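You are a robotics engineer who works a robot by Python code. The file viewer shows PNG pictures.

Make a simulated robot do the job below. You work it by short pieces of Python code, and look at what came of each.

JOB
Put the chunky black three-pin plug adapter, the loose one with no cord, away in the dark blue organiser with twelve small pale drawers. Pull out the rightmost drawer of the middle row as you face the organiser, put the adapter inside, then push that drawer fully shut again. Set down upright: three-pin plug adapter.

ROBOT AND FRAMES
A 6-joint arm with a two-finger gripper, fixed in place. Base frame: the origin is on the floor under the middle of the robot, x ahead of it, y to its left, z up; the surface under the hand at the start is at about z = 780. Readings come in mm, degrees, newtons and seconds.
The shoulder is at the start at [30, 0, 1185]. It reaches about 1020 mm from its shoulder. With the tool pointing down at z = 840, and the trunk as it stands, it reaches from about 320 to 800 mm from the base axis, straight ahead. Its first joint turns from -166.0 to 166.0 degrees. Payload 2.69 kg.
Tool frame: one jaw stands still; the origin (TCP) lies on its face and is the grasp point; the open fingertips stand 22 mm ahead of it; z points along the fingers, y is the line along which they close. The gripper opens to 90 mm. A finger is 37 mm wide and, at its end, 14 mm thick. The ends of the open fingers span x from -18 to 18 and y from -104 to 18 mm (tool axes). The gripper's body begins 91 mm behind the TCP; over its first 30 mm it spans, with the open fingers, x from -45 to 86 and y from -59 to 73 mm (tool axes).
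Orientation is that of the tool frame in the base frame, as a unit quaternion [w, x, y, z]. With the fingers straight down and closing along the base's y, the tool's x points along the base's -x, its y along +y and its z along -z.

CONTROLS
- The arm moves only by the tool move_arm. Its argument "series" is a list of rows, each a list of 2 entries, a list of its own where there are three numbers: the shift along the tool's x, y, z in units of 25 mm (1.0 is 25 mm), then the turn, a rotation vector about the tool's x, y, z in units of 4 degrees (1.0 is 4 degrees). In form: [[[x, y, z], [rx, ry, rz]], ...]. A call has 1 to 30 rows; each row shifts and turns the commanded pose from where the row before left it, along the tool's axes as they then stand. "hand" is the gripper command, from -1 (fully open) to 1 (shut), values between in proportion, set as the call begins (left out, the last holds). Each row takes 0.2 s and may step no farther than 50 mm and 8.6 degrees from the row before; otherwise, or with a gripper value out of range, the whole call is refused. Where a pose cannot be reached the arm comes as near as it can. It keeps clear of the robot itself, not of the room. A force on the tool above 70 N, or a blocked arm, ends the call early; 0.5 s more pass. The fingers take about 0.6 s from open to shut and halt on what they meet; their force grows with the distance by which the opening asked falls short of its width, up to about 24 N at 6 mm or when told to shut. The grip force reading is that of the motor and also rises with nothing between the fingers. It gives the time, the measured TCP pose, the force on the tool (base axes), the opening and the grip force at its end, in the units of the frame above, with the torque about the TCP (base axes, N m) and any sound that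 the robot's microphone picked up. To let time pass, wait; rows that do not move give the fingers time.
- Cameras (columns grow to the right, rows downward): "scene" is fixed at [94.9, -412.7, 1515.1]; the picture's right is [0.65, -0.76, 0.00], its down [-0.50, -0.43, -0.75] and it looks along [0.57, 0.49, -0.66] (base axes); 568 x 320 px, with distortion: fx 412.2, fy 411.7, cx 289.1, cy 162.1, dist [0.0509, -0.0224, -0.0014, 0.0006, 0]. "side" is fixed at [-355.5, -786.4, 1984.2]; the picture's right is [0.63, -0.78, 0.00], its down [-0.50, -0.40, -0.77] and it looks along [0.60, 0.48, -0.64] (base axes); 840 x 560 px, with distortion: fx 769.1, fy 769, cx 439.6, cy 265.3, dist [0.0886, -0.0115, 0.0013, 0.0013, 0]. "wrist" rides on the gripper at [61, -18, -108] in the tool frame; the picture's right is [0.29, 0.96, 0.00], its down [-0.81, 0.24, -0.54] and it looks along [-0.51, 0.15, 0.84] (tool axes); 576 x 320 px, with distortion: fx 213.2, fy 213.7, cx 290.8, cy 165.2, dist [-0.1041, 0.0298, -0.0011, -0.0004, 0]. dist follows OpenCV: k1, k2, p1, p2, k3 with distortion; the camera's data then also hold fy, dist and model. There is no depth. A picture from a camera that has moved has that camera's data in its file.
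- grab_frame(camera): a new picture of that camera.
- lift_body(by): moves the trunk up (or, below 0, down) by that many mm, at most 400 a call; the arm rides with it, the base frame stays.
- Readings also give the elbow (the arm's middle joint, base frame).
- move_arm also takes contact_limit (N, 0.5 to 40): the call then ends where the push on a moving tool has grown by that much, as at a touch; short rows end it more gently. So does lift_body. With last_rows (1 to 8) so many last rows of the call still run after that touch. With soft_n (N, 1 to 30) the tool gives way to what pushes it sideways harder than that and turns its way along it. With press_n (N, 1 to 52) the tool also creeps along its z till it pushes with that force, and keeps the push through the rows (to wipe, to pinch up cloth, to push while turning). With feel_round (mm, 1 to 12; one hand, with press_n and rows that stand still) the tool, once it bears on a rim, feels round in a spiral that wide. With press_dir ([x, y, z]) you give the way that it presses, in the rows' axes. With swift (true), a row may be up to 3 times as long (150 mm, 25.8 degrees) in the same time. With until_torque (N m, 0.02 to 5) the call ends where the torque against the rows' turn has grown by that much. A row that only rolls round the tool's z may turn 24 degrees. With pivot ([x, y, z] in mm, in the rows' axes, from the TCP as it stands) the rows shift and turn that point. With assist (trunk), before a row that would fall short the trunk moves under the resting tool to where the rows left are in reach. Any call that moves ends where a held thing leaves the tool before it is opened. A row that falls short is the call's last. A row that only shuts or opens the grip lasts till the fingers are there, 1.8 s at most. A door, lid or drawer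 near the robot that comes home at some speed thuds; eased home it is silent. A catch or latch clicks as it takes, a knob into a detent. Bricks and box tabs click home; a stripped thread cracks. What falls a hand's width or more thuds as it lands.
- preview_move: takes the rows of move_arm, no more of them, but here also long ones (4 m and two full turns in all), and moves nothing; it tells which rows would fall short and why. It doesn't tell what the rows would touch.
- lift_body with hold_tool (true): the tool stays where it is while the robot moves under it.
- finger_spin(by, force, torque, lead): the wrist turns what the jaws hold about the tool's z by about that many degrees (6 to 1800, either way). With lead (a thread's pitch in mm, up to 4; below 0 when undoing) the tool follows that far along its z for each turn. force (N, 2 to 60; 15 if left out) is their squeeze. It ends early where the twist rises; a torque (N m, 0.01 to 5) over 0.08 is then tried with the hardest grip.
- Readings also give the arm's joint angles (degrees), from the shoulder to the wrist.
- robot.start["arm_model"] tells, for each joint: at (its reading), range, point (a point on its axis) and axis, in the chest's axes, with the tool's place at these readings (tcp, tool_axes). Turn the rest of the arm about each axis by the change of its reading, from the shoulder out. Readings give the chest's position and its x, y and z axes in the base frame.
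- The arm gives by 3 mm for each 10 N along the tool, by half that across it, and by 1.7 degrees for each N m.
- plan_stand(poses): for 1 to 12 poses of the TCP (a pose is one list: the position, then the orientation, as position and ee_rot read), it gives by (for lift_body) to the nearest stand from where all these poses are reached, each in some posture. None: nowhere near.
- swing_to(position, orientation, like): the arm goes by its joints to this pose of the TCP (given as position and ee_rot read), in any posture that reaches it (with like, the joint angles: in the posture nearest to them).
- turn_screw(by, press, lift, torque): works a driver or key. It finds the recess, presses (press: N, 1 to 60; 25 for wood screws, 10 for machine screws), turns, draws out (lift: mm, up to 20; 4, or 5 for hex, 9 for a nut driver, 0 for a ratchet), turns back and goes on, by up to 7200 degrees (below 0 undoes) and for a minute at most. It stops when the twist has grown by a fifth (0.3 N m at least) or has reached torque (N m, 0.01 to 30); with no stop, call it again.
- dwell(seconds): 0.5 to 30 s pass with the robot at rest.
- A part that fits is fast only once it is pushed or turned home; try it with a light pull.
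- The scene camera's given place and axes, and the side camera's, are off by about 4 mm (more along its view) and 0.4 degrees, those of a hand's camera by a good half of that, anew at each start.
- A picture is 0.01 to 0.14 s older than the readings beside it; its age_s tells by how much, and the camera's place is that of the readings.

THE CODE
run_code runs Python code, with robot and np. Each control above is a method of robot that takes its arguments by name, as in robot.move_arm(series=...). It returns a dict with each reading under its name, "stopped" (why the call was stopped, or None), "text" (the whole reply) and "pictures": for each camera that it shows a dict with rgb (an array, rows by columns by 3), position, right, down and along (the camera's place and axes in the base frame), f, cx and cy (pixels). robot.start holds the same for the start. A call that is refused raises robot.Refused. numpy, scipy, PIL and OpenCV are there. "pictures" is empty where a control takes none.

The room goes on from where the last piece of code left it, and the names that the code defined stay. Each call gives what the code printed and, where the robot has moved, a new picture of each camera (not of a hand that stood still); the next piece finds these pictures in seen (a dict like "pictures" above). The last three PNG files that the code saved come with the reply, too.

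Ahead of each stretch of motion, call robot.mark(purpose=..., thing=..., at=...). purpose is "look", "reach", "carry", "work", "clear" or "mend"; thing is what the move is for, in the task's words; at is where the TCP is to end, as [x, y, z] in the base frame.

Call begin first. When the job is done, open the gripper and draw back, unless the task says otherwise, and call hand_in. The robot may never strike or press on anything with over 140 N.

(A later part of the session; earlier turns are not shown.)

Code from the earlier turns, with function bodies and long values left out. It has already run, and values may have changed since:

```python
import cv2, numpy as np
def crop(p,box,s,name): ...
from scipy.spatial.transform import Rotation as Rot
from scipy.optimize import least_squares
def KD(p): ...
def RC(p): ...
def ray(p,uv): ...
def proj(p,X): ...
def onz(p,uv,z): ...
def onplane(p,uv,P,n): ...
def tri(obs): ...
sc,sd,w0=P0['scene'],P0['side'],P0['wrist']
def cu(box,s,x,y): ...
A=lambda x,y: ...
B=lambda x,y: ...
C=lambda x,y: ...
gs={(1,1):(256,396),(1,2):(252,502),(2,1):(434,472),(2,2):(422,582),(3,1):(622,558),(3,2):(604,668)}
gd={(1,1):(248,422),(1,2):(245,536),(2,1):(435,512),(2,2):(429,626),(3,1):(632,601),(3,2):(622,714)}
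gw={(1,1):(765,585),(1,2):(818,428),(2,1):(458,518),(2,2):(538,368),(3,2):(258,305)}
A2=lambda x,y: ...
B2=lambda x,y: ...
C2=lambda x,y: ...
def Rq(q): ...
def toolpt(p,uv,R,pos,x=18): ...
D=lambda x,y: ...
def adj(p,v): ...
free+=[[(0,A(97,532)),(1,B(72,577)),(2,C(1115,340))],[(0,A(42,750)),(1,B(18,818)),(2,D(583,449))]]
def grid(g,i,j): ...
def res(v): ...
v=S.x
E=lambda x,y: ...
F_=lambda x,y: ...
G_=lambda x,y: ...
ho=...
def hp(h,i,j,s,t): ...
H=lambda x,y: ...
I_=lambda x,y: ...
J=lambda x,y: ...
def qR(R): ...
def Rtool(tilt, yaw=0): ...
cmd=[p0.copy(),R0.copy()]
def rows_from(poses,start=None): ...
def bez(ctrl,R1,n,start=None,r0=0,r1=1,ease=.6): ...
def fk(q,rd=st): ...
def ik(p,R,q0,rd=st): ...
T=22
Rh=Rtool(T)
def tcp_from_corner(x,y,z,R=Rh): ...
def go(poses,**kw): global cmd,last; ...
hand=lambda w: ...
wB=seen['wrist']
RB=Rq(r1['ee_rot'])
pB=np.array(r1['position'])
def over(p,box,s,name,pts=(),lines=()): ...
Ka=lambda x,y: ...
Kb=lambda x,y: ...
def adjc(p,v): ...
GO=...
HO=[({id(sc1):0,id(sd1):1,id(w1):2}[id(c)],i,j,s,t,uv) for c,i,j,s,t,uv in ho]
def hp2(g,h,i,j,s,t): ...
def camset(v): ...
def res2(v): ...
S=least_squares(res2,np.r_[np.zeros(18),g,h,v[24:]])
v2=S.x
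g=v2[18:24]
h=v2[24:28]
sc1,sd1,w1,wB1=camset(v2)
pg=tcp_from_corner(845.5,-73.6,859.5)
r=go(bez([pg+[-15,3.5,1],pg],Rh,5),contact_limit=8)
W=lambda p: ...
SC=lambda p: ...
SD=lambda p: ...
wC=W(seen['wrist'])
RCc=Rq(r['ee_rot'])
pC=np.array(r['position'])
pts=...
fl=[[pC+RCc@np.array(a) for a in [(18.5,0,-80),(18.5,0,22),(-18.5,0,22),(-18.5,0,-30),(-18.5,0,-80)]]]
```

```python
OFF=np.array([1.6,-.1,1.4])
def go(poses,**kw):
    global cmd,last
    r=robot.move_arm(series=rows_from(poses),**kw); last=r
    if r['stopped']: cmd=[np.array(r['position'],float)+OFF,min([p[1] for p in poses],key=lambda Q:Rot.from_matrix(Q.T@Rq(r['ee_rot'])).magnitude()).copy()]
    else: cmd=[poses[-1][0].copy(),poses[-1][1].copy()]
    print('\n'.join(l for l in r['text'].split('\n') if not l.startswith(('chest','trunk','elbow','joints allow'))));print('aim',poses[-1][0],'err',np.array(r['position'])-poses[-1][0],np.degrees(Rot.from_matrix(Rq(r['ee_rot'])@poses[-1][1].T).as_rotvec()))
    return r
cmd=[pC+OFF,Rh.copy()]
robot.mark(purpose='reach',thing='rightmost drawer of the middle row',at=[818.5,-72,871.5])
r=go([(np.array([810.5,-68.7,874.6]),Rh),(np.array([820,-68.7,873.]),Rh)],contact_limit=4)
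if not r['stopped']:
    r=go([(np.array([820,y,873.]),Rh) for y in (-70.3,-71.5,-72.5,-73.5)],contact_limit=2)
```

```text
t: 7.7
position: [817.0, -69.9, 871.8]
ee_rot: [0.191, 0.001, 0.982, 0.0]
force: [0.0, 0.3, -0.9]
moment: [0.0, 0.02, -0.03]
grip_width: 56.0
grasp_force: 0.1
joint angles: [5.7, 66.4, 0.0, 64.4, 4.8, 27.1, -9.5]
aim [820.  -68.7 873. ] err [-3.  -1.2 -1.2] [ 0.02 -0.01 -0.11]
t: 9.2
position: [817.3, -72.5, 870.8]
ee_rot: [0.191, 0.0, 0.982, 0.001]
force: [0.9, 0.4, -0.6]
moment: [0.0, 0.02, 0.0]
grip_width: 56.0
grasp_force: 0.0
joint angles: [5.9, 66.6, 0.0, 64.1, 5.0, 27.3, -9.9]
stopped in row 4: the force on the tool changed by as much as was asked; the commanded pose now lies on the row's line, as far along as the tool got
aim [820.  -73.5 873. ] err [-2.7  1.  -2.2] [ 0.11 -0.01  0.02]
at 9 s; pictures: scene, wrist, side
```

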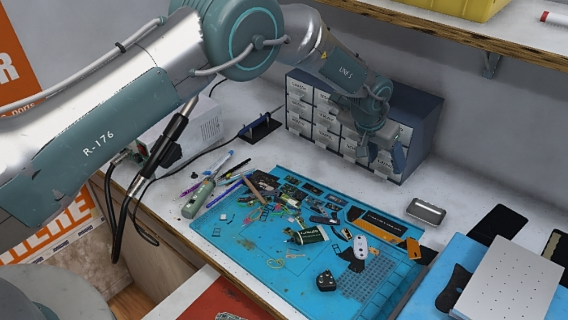

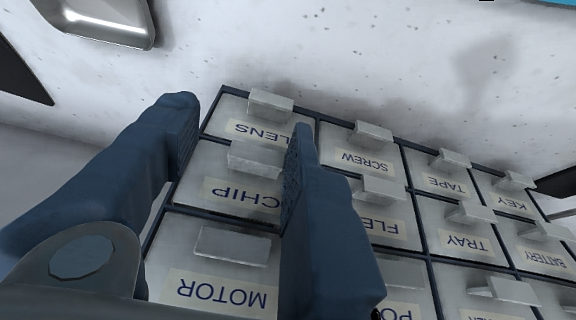

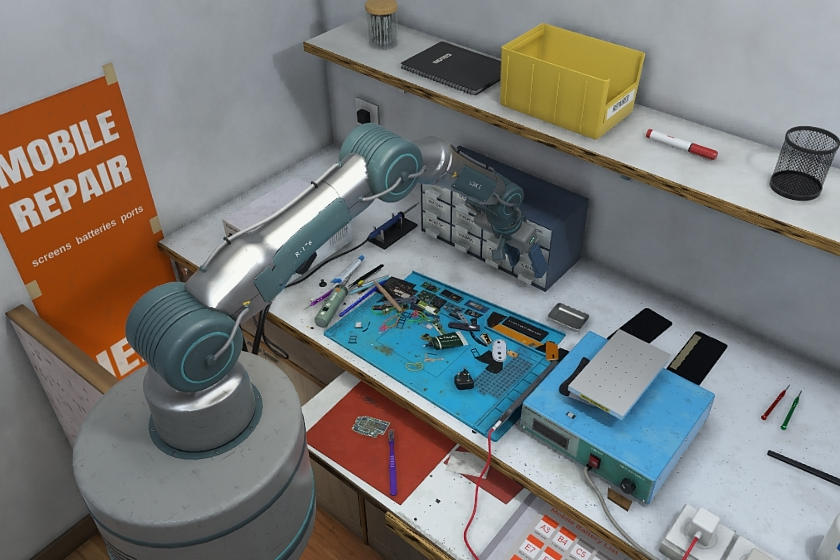

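```python
robot.mark(purpose='reach',thing='rightmost drawer of the middle row',at=[817.3,-72.5,870.8])
r=go([tuple(cmd)],hand=1)
```

```text
t: 10.5
position: [816.8, -72.6, 871.1]
ee_rot: [0.19, 0.001, 0.982, 0.001]
force: [1.1, -1.6, 0.3]
mean force: [0.05, 0.22, 0.75]
moment: [0.06, -0.06, 0.07]
grip_width: 35.9
grasp_force: 24.0
joint angles: [5.9, 66.5, 0.0, 64.2, 5.0, 27.3, -9.9]
aim [818.9 -72.6 872.2] err [-2.1  0.  -1.1] [ 0.13  0.1  -0.09]
at 10 s; pictures: scene, wrist, side
```

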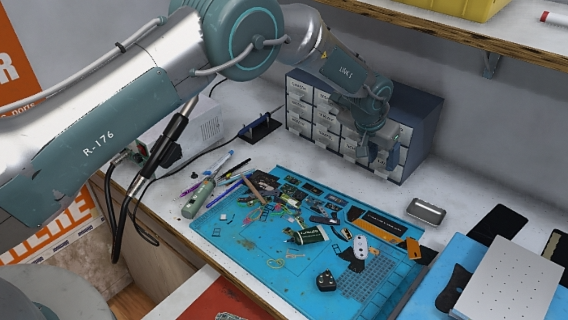

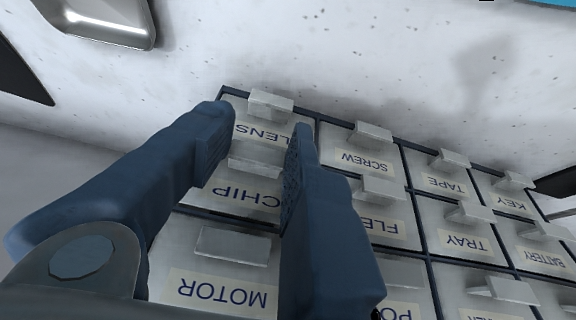

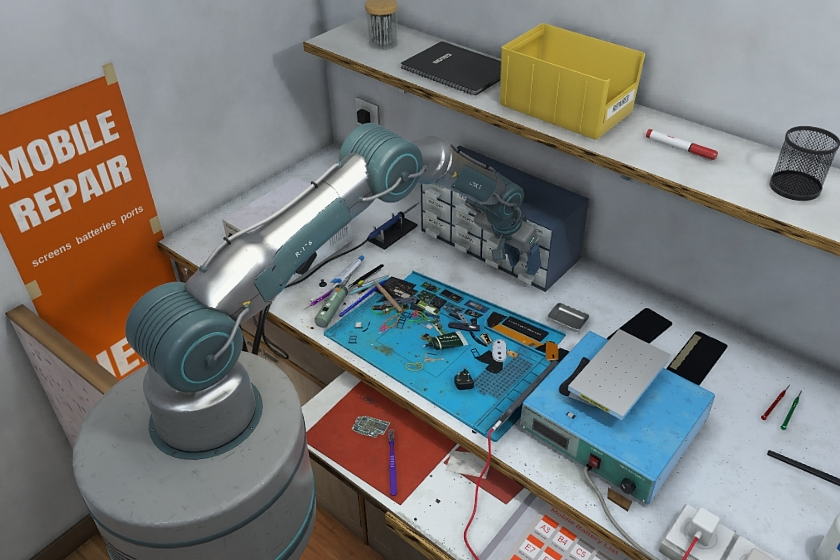

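```python
pgrip=np.array(r['position'])
robot.mark(purpose='work',thing='rightmost drawer of the middle row',at=list(map(float,pgrip+[-100,0,0])))
c0=cmd[0].copy()
r=go([(c0+[-d,0,0],Rh) for d in np.linspace(10,100,10)],contact_limit=14,soft_n=4)
```

```text
t: 14.8
position: [716.4, -73.4, 871.4]
ee_rot: [0.195, -0.004, 0.981, 0.009]
force: [-0.7, -2.4, 0.5]
moment: [-0.19, 0.03, -0.08]
grip_width: 35.9
grasp_force: 24.0
joint angles: [7.4, 55.2, 0.0, 90.9, 19.3, 12.2, -26.2]
aim [718.9 -72.6 872.2] err [-2.5 -0.8 -0.8] [ 0.92 -0.49  0.65]
at 15 s; pictures: scene, wrist, side
```

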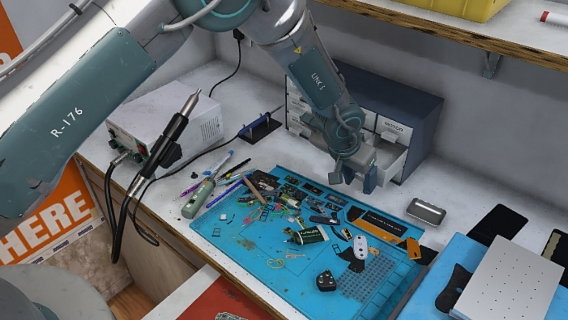

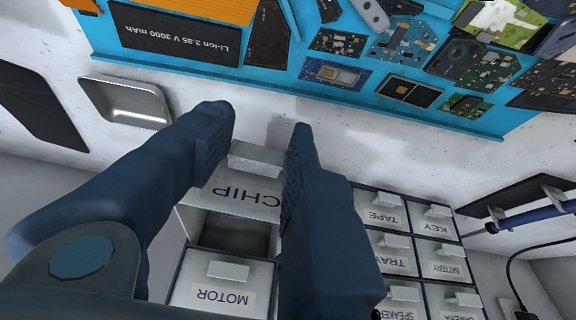

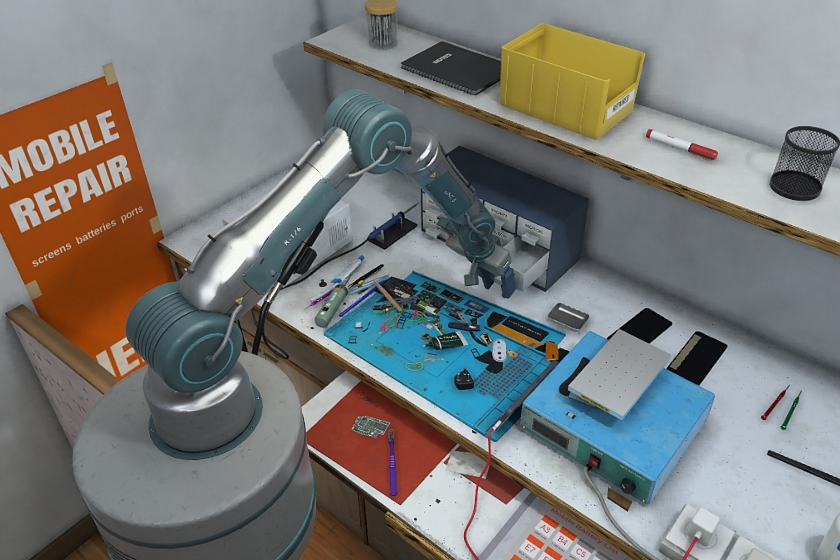

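```python
wD=W(seen['wrist']);scD=SC(seen['scene']);sdD=SD(seen['side'])
def dbox(xf,hw=44.5,z0=846,z1=898):
    y=g[1];return [[[851,y-hw,z1],[xf,y-hw,z1],[xf,y+hw,z1],[851,y+hw,z1]],[[851,y-hw,z0],[xf,y-hw,z0],[xf,y+hw,z0]],[[xf,y-hw,z0],[xf,y-hw,z1]]]
over(wD,(150,125,310,320),6,'a.png',pts,dbox(750.7))
over(sdD,(480,215,570,305),11,'b.png',pts,dbox(750.7))
X=v2[28:].reshape(-1,3);e=(X[0]+X[1])/2;a1=(X[2]+X[3])/2;a2=(X[4]+X[5])/2
print('pin line az',np.degrees(np.arctan2(*(a1-a2)[1::-1])),'earth dir',np.degrees(np.arctan2(*(e-(a1+a2)/2)[1::-1])))
Rz=Rot.from_euler('z',60,degrees=True).as_matrix();ca=np.array([499,-166,0])
for a in [(215,530),(250,615),(405,607),(412,580),(340,452),(318,448)]: print(Rz.T@(onz(sc1,A2(*a),802.5)-ca))
for c in [(362,145),(510,250),(512,405),(262,212)]: print('w',Rz.T@(onz(w1,C2(*c),802.5)-ca))
print([Rz.T@(x-ca) for x in (e,a1,a2)])
cmd=[np.array(r['position'])+OFF,Rq(r['ee_rot'])]
Ra=Rtool(T,60)
def tcp_from_low(c,u,vv,z,R,yaw):
    Z=Rot.from_euler('z',yaw,degrees=True).as_matrix(); return np.array([c[0],c[1],0])+Z@np.array([u,vv,z])-R@np.array([18.5,0,22])
pa=tcp_from_low(ca,-13,19,786,Ra,60);prea=pa-Ra[:,2]*60+Ra[:,1]*7;print(pa,prea)
s0=[cmd[0]+[-3,3,0],cmd[1]]
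ps=bez([[640,-72,880],[500,-150,915],prea],Ra,14,start=s0,r0=.08,r1=.95)
q=np.array(r['joint angles'])
for p,R in ps: q=ik(p,R,q,r);print(p,q)
print(robot.preview_move(series=rows_from([tuple(s0)]+ps+[(pa,Ra)]))['text'])
```

```text
pin line az 61.87295400380676 earth dir 150.12009130790614
[  9.88  14.87 802.5 ]
[ -9.86  15.78 802.5 ]
[-18.38 -13.25 802.5 ]
[-13.42 -17.03 802.5 ]
[ 18.01 -15.7  802.5 ]
[ 20.35 -11.92 802.5 ]
w [ -9.46  14.49 802.5 ]
w [ 12.58  15.98 802.5 ]
w [ 20.32 -12.89 802.5 ]
w [-18.87 -11.   802.5 ]
[array([  0.04,   9.44, 811.69]), array([  9.09,  -7.33, 812.49]), array([ -8.93,  -7.92, 812.24])]
[ 480.5  -160.04  813.33] [ 463.2  -176.01  868.96]
[704.57 -71.15 873.92] [  7.21  54.34   0.    93.18  20.37  10.87 -26.99]
[689.89 -73.27 875.8 ] [  7.71  52.92   0.    96.31  26.27   9.54 -34.04]
[671.86 -77.29 878.36] [  9.06  51.34   0.    99.69  41.18   9.62 -54.35]
[651.33 -83.27 881.4 ] [ 10.82  49.69   0.   103.15  54.49  10.78 -74.19]
[629.04 -91.04 884.62] [ 12.96  48.09   0.   106.46  62.9   12.82 -90.07]
[ 605.7  -100.32  887.68] [  15.41   46.63    0.    109.44   66.57   15.31 -101.94]
[ 581.97 -110.73  890.23] [  18.1    45.41    0.    111.98   66.93   17.95 -110.97]
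[ 558.49 -121.88  891.89] [  20.88   44.46    0.    114.02   65.26   20.52 -118.18]
[ 535.93 -133.33  892.27] [  23.66   43.86    0.    115.56   62.52   22.87 -124.22]
[ 514.98 -144.59  890.99] [  26.28   43.63    0.    116.61   59.37   24.89 -129.43]
[ 496.42 -155.13  887.75] [  28.64   43.8     0.    117.21   56.3    26.52 -134.  ]
[ 481.1  -164.32  882.45] [  30.59   44.37    0.    117.4    53.66   27.69 -137.94]
[ 469.91 -171.44  875.62] [  32.03   45.18    0.    117.48   52.43   28.13 -141.09]
[ 463.2  -176.01  868.96] [  32.95   45.9     0.    117.82   53.44   27.7  -143.23]
every row is in reach
at 15 s; pictures: scene, wrist, side, a.png, b.png
```

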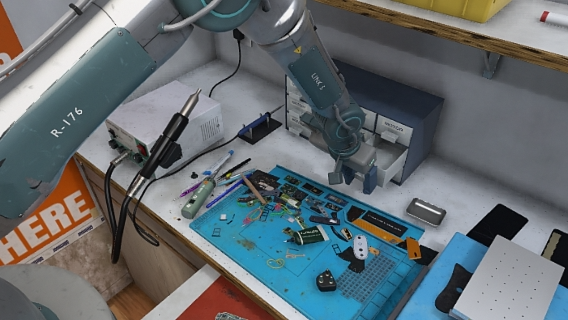

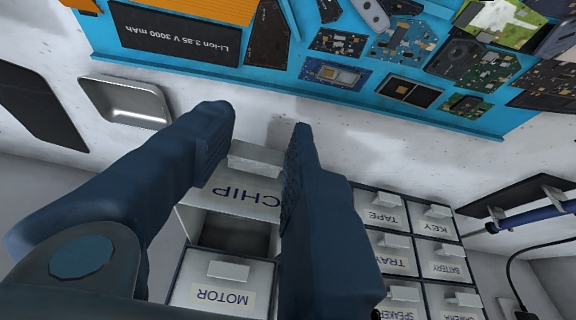

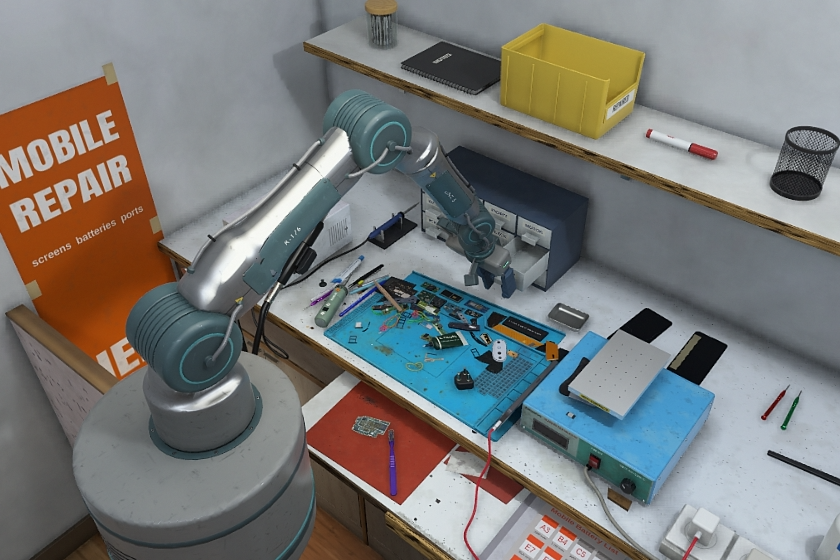

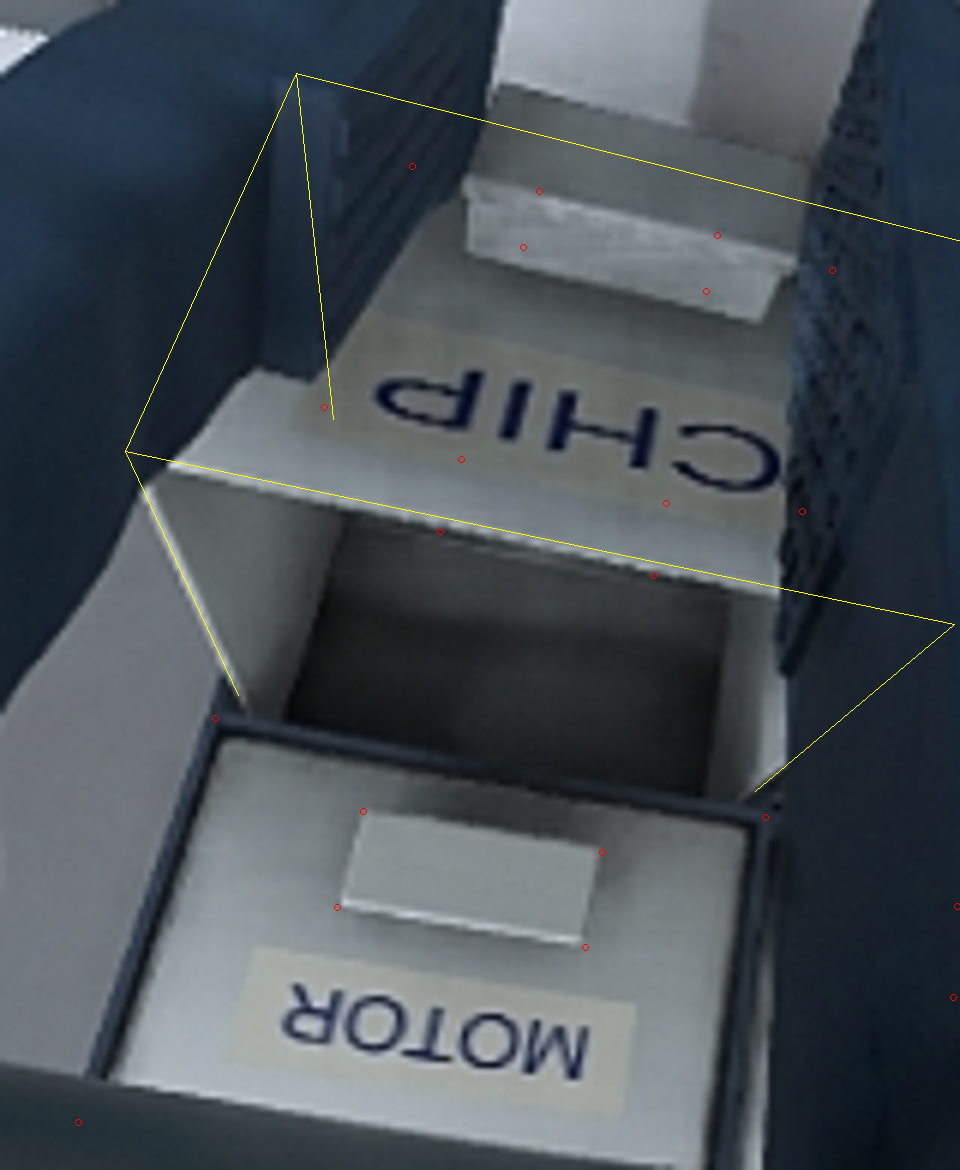

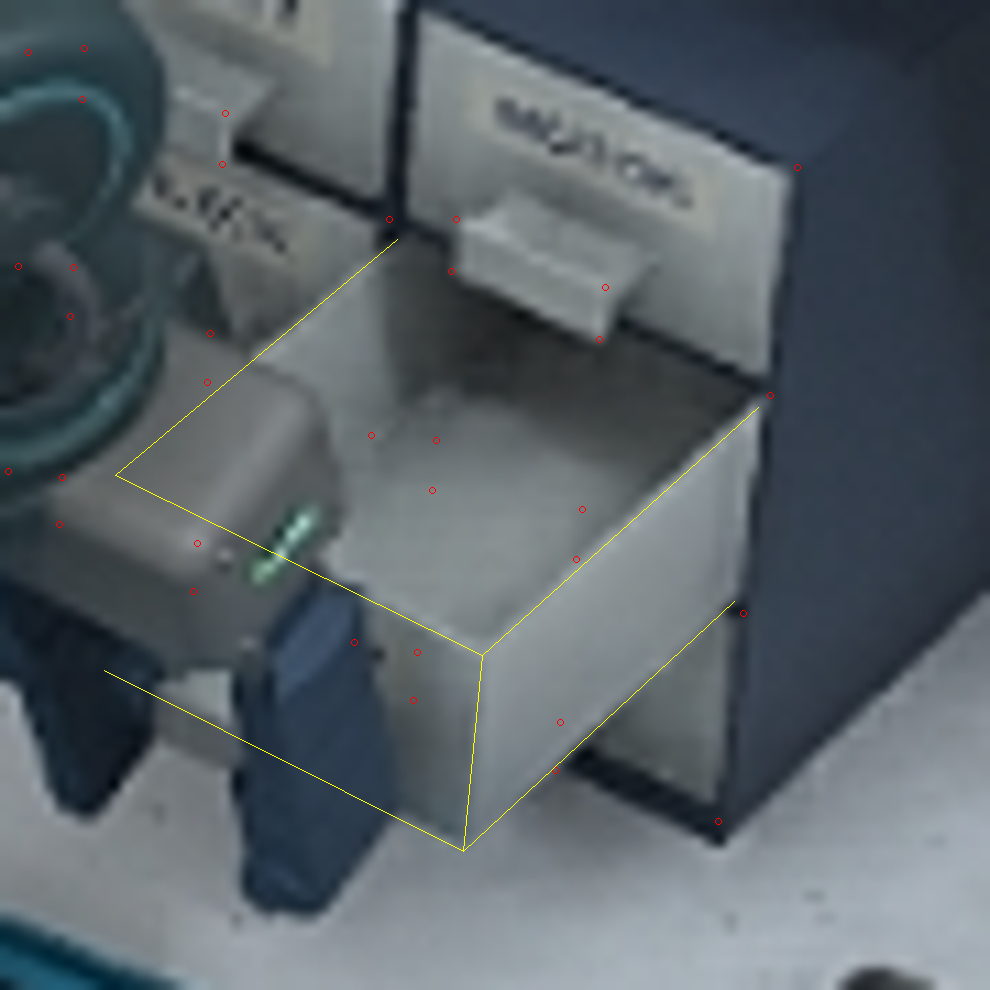

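```python
robot.mark(purpose='clear',thing='rightmost drawer of the middle row',at=list(map(float,s0[0])))
r=go([tuple(cmd),tuple(s0)],hand=hand(56))
cmd=[np.array(r['position'])+OFF,Rq(r['ee_rot'])]
robot.mark(purpose='reach',thing='three-pin plug adapter',at=list(map(float,prea)))
r=go(bez([[640,-72,885],[500,-150,920],prea],Ra,15,r0=.06,r1=.97))
```

```text
t: 15.9
position: [713.0, -69.0, 872.8]
ee_rot: [0.191, -0.004, 0.982, 0.013]
force: [-0.2, -0.1, -0.5]
moment: [0.0, -0.02, 0.0]
grip_width: 55.8
grasp_force: 0.0
joint angles: [7.2, 54.9, 0.0, 91.5, 20.2, 12.4, -26.7]
aim [715.  -70.5 872.8] err [-2.   1.5  0. ] [0.45 0.47 0.09]
t: 19.5
position: [462.1, -178.3, 867.2]
ee_rot: [0.166, -0.49, 0.85, 0.095]
force: [-0.4, -0.3, -0.1]
moment: [0.0, 0.0, 0.02]
grip_width: 55.8
grasp_force: 0.1
joint angles: [33.5, 45.9, 0.0, 118.0, 53.8, 27.8, -144.0]
aim [ 463.2  -176.01  868.96] err [-1.1  -2.29 -1.76] [ 0.02 -0.09 -0.09]
at 19 s; pictures: scene, wrist, side
```

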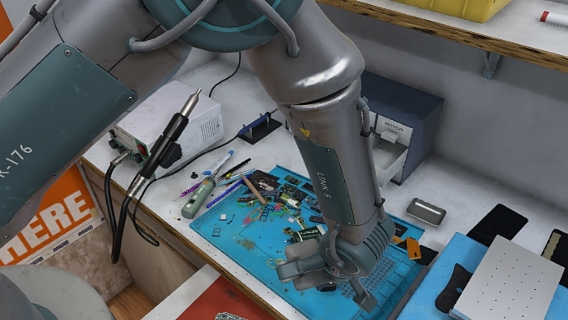

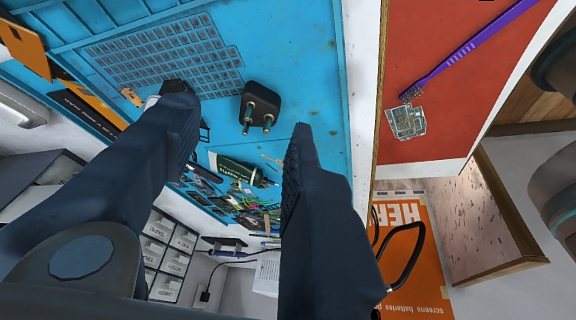

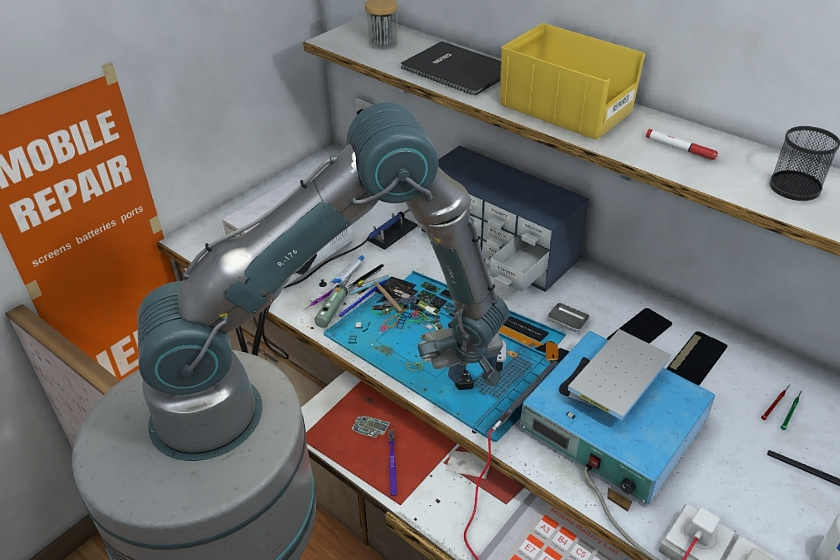

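```python
wE=W(seen['wrist']);sdE=SD(seen['side']);rE=r
ol=[(11,16.5),(-11,16.5),(-20,-12),(-16,-17),(16,-17),(20,-12),(11,16.5)]
al=[[ca+Rz@np.array([a,b,z]) for a,b in ol] for z in (783.5,803)]
over(wE,(205,60,320,155),10,'a.png',list(X[:7]),al)
over(wE,(205,60,320,155),10,'b.png')
over(sdE,(480,215,570,305),11,'c.png',[],dbox(750.7))
```

```text
at 19 s; pictures: a.png, b.png, c.png
```

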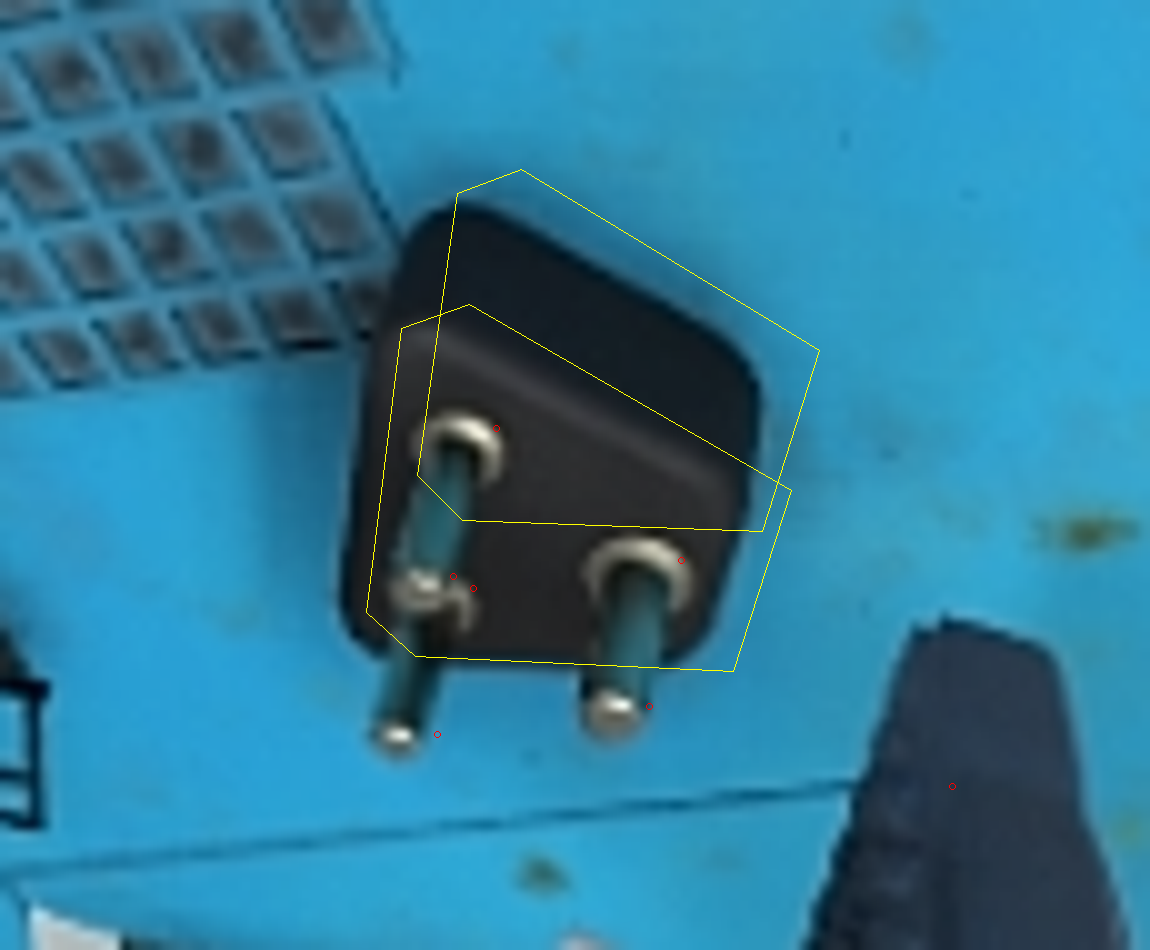

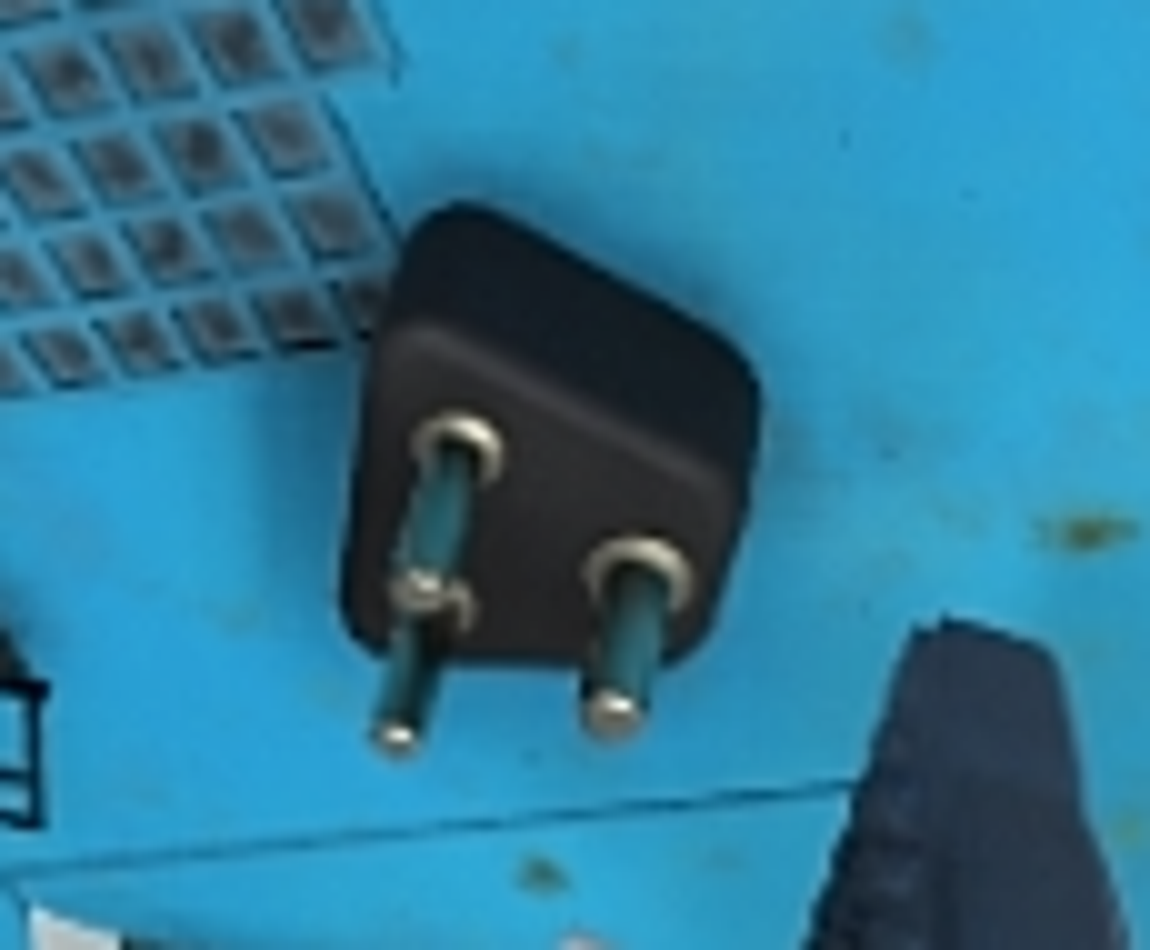

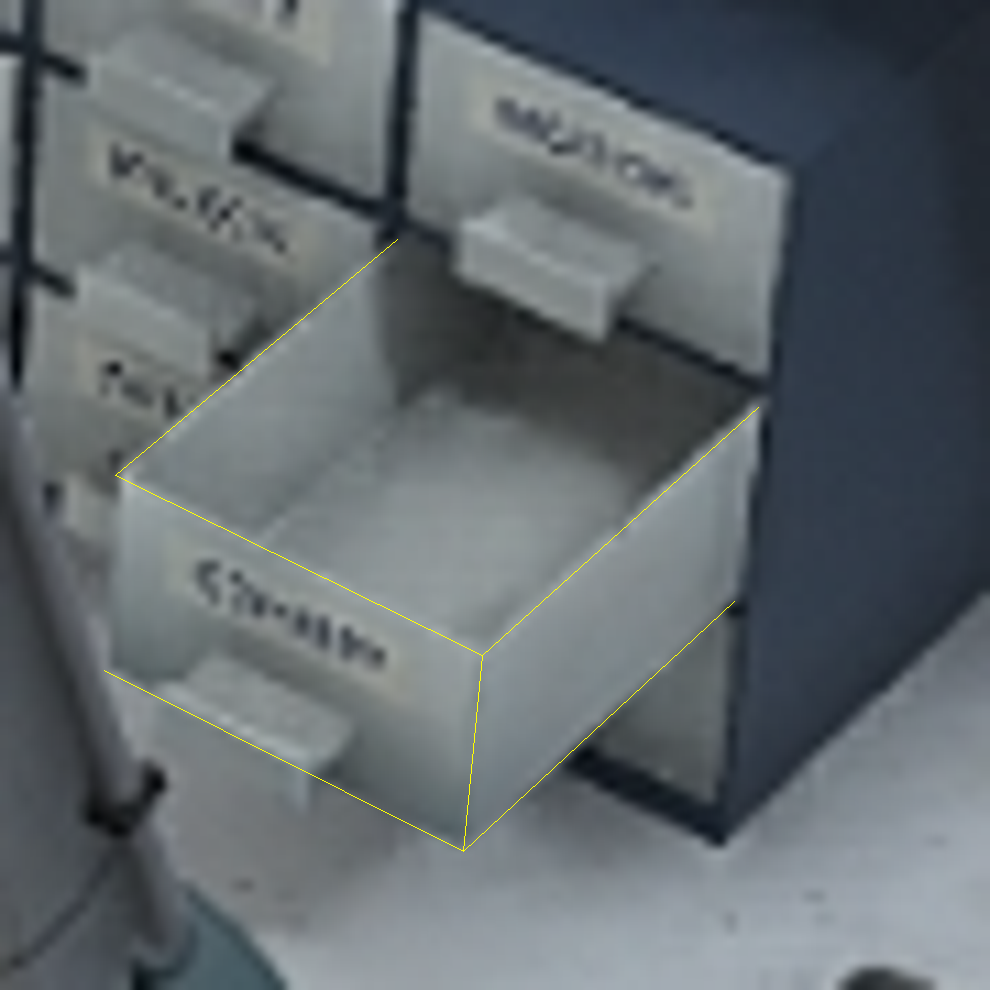

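```python
L_=lambda x,y:cu((205,60),10,x,y)
wEraw=seen['wrist']
free2=[list(o) for o in free]
for k,uv in enumerate([(612,716),(637,577),(398,738),(432,608),(421,590),(458,448)]): free2[k].append((4,L_(*uv)))
def res3(v):
    cs=camset(v)+[adjc(wEraw,v[12:18])];g=v[18:24];h=v[24:28];X=v[28:].reshape(-1,3);r=[]
    for i in range(3):
        s=1 if i<2 else .55; r+=list(v[6*i:6*i+3]/(3*s))+list(v[6*i+3:6*i+6]/(.3*s))
    for c,k,uv in GO: r+=list((proj(cs[c],grid(g,*k))[0]-uv)/.5)
    for c,i,j,s,t,uv in HO: r+=list((proj(cs[c],hp2(g,h,i,j,s,t))[0]-uv)/.5)
    for x,o in zip(X,free2):
        for i,uv in o: r+=list((proj(cs[i],x)[0]-uv)/.5)
    r.append((hp2(g,h,3.5,1.5,1,1)[1]+72.4)/.7)
    return np.array(r)
S=least_squares(res3,v2);v3=S.x
print(v3[:18].reshape(3,6),v3[18:24],v3[24:28],v3[28:].reshape(-1,3),S.cost,sep='\n')
v2=v3;g=v2[18:24];h=v2[24:28];X=v2[28:].reshape(-1,3);wE=W(wEraw)
e=(X[0]+X[1])/2;a1=(X[2]+X[3])/2;a2=(X[4]+X[5])/2
print('pin line az',np.degrees(np.arctan2(*(a1-a2)[1::-1])),'earth dir',np.degrees(np.arctan2(*(e-(a1+a2)/2)[1::-1])))
print([Rz.T@(x-ca) for x in (e,a1,a2)])
for a in [(372,350),(338,600),(390,660),(660,668),(712,630),(748,510),(700,460),(430,320)]: print(a,Rz.T@(onz(wE,L_(*a),801.5)-ca))
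for a in [(470,200),(725,338),(762,390)]: print('bottom',a,Rz.T@(onz(wE,L_(*a),785)-ca))
```

```text
[[ 2.2  -5.41  9.67  0.11 -0.04 -0.18]
 [ 1.49 -0.53  0.38 -0.03 -0.06  0.08]
 [ 2.56  1.01 -0.65  0.23 -0.02  0.05]]
[852.41 -89.38 874.44   0.06  93.73  58.16]
[ 21.09  18.03  -2.66 -16.07]
[[ 492.44 -158.    821.67]
 [ 493.09 -158.07  804.18]
 [ 511.46 -158.72  822.25]
 [ 512.39 -158.65  805.19]
 [ 502.65 -174.21  822.45]
 [ 503.53 -174.4   804.62]
 [ 481.34 -107.85  784.68]
 [ 851.66  239.13  781.86]
 [ 709.57  149.74  785.18]]
43.8512547732867
pin line az 60.49405875312792 earth dir 150.15558098458294
[array([  3.78,   9.38, 812.92]), array([ 12.8 ,  -7.54, 813.72]), array([ -5.15,  -7.69, 813.53])]
(372, 350) [ -9.67 -16.78 801.5 ]
(338, 600) [ 19.46 -17.35 801.5 ]
(390, 660) [ 25.43 -11.86 801.5 ]
(660, 668) [ 16.97  12.97 801.5 ]
(712, 630) [ 10.52  16.58 801.5 ]
(748, 510) [ -4.21  16.55 801.5 ]
(700, 460) [ -7.99  11.48 801.5 ]
(430, 320) [-14.22 -12.43 801.5 ]
bottom (470, 200) [-14.7  -12.98 785.  ]
bottom (725, 338) [ -8.41  11.01 785.  ]
bottom (762, 390) [ -4.11  15.45 785.  ]
at 19 s; pictures: none, as the robot has not moved
```

```python
w_90=W(w0);w_56=W(wB)
crop(w0,(0,60,400,320),3,'a.png');crop(wB,(0,60,400,320),3,'b.png');crop(wD,(0,60,400,320),3,'c.png')
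```

```text
at 19 s; pictures: a.png, b.png, c.png
```

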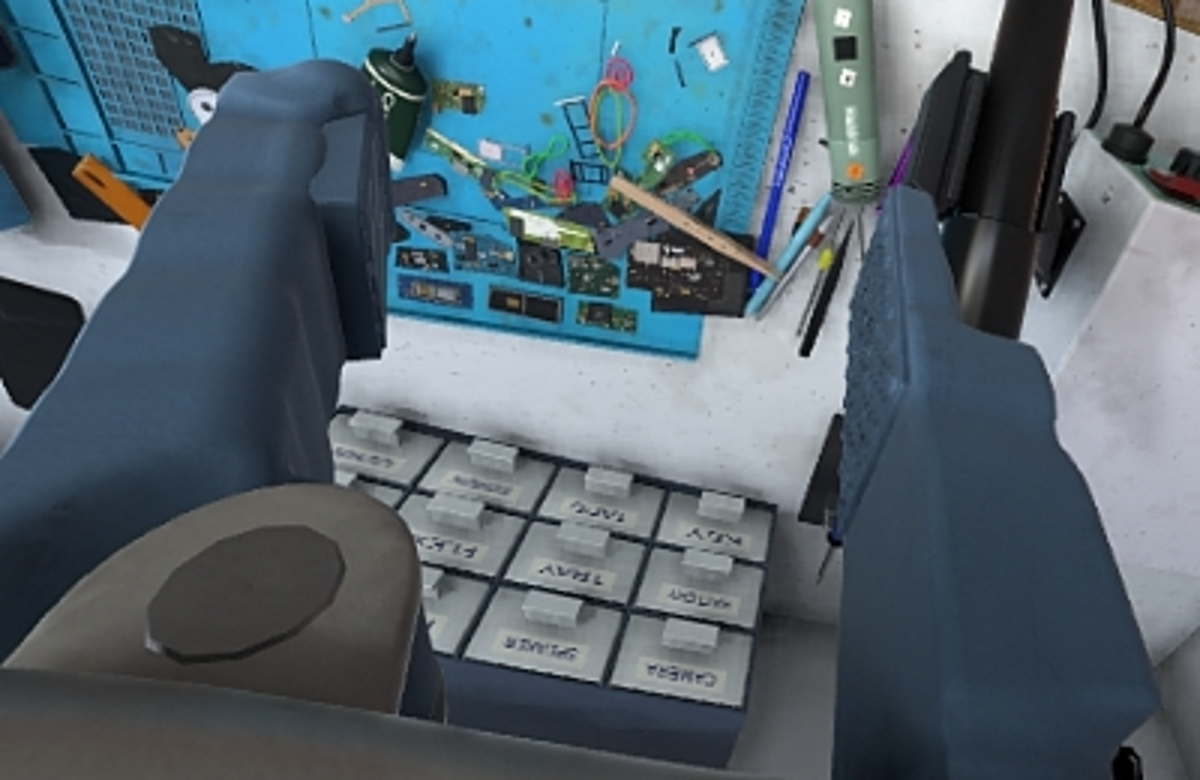

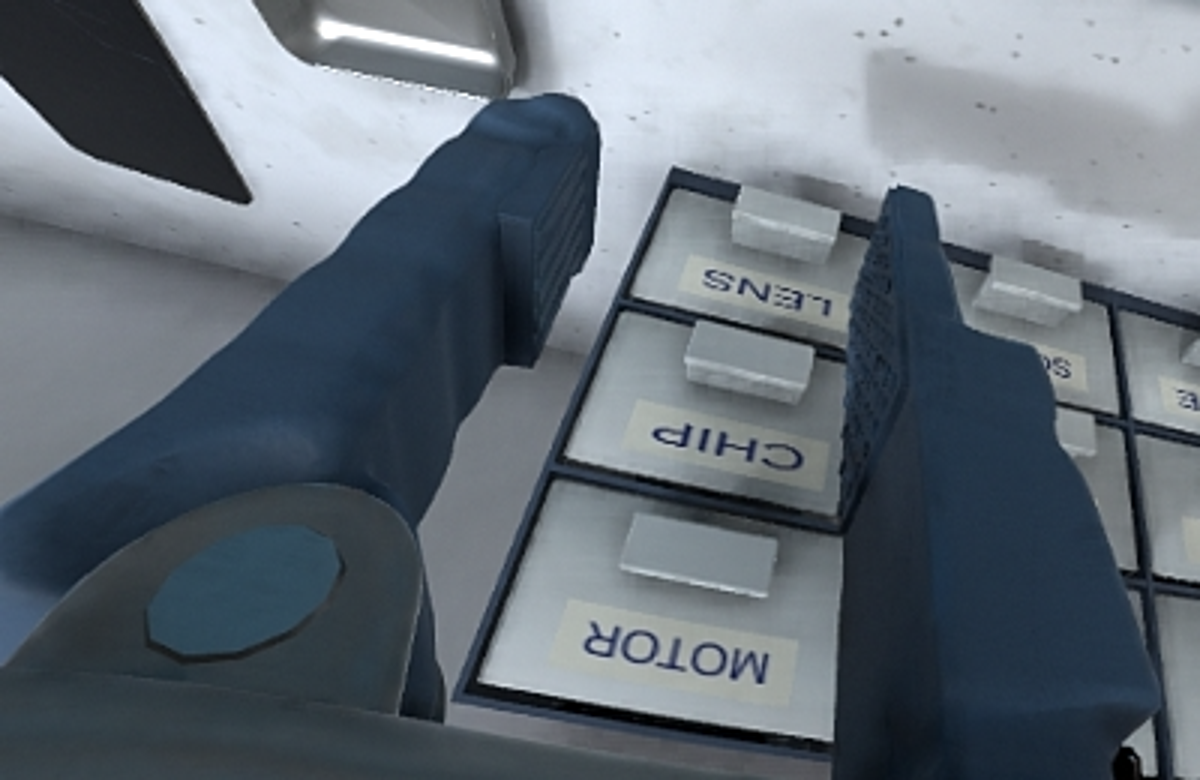

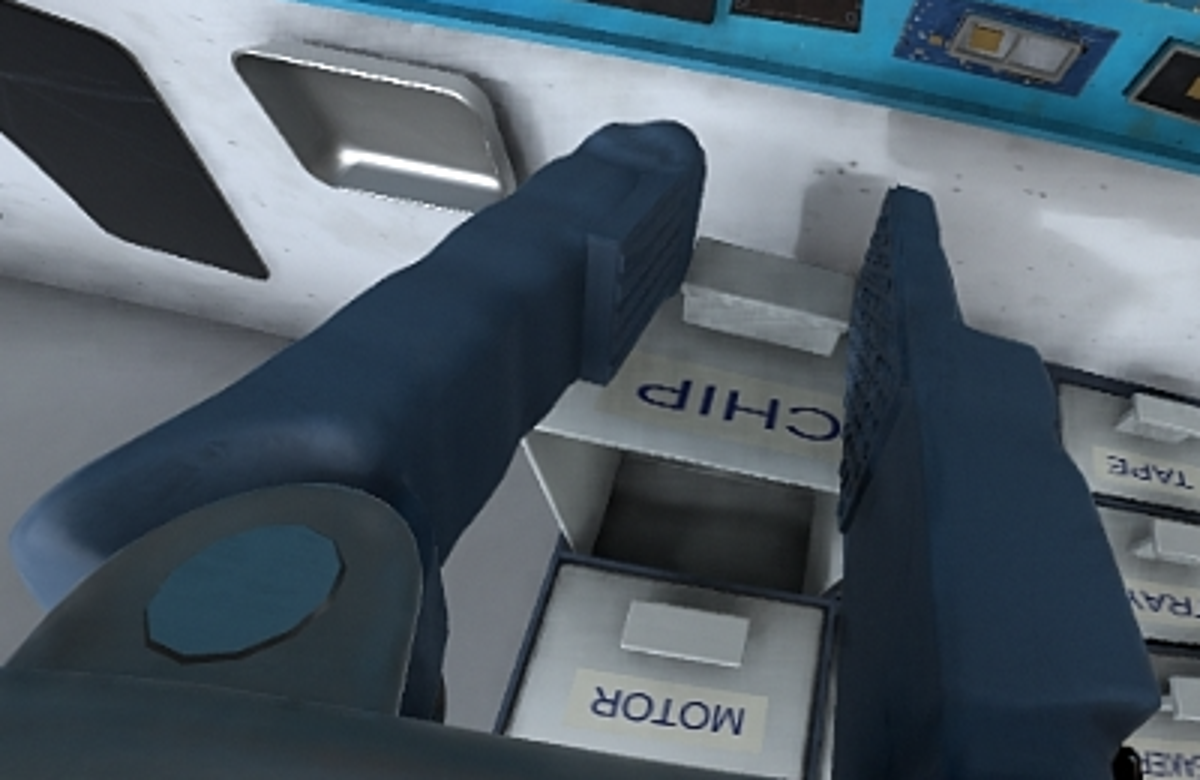

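```python
M_=lambda x,y:cu((0,60),3,x,y)
for nm,ls in [('90',[(360,72),(320,60),(235,75)]),('56',[(590,110),(555,94),(495,100)]),('36',[(700,140),(668,120),(610,123),(575,152),(520,192),(420,265),(300,340),(668,172),(617,240),(605,385),(688,275)]),('fix',[(892,187),(930,195),(962,322),(1035,345),(908,385),(845,533)])]:
    print(nm,[toolpt(w_56,M_(*a),RB,pB,17)[1:] for a in ls])
print(toolpt(w_56,M_(605,385),RB,pB,-17),toolpt(w_56,M_(688,275),RB,pB,-17),toolpt(w_56,M_(845,533),RB,pB,-17),toolpt(w_56,M_(853,300),RB,pB,-17))
```

```text
90 [array([-92.03,  -3.88]), array([-99.03,  -3.33]), array([-101.04,  -17.43])]
56 [array([-57.04,   6.7 ]), array([-64.94,  10.04]), array([-70.92,  -0.53])]
36 [array([-36.51,   6.68]), array([-44.15,  12.54]), array([-52.01,   3.02]), array([-51.93, -12.95]), array([-52.62, -30.08]), array([-53.63, -51.33]), array([-55.58, -66.23]), array([-37.55, -11.15]), array([-37.35, -35.96]), array([-29.57, -62.56]), array([-27.12, -39.9 ])]
fix [array([ 0.82, 10.45]), array([ 8.9 , 12.16]), array([  9.95, -34.09]), array([ 20.99, -35.18]), array([  1.13, -51.28]), array([ -5.58, -73.77])]
[-17.   -40.13 -25.94] [-17.   -35.74  14.56] [-17.     2.75 -45.97] [-17.     2.19  22.  ]
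at 19 s; pictures: none, as the robot has not moved
```

```python
OFF=np.zeros(3);cmd=[np.array(rE['position']),Ra.copy()]
pa=tcp_from_low(ca,-9,18.3,786.8,Ra,60);print(pa)
robot.mark(purpose='reach',thing='three-pin plug adapter',at=list(map(float,pa)))
ps=bez([pa-Ra[:,2]*20+Ra[:,1]*7,pa-Ra[:,2]*4+Ra[:,1]*5,pa],Ra,7)
r=go(ps,contact_limit=5)
```

```text
[ 483.11 -156.93  814.13]
t: 22.5
position: [484.5, -154.9, 813.3]
ee_rot: [0.166, -0.49, 0.85, 0.095]
force: [0.4, 0.3, 0.2]
moment: [-0.01, -0.01, 0.0]
grip_width: 55.8
grasp_force: 0.1
joint angles: [29.7, 53.7, 0.0, 114.0, 62.9, 25.0, -150.2]
aim [ 483.11 -156.93  814.13] err [ 1.39  2.03 -0.83] [ 0.02 -0.09 -0.09]
at 22 s; pictures: scene, wrist, side
```

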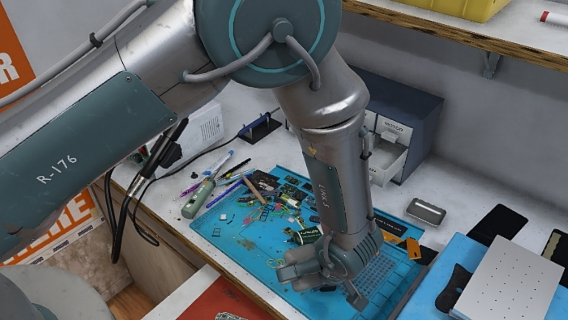

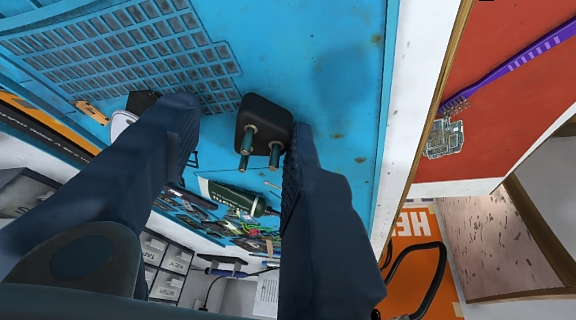

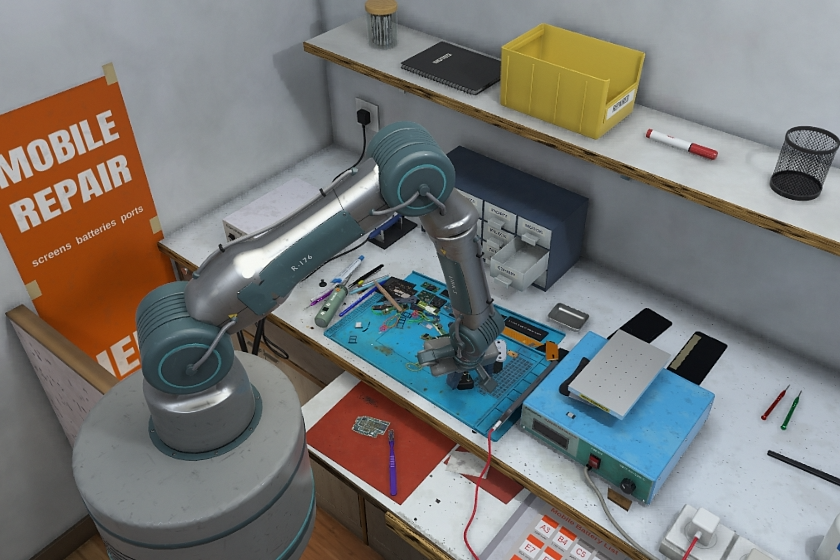

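```python
wF=W(seen['wrist'])
cmd=[np.array(r['position']),Ra.copy()]
robot.mark(purpose='reach',thing='three-pin plug adapter',at=list(map(float,cmd[0])))
r=go([tuple(cmd)],hand=1);rG=r
wG=W(robot.grab_frame(camera='wrist')['pictures']['wrist'])
over(wF,(170,70,340,200),6,'a.png',list(X[:6]));over(wG,(170,70,340,200),6,'b.png',list(X[:6]))
```

```text
t: 23.2
position: [483.1, -156.5, 813.1]
ee_rot: [0.166, -0.492, 0.849, 0.095]
force: [-0.4, 0.4, 0.8]
mean force: [0.11, 0.13, 0.35]
moment: [0.05, 0.02, -0.02]
grip_width: 32.9
grasp_force: 24.0
joint angles: [29.8, 53.7, 0.0, 114.2, 63.1, 24.9, -150.7]
aim [ 484.5 -154.9  813.3] err [-1.4 -1.6 -0.2] [-0.01 -0.13  0.16]
at 23 s; pictures: scene, wrist, side, a.png, b.png
```

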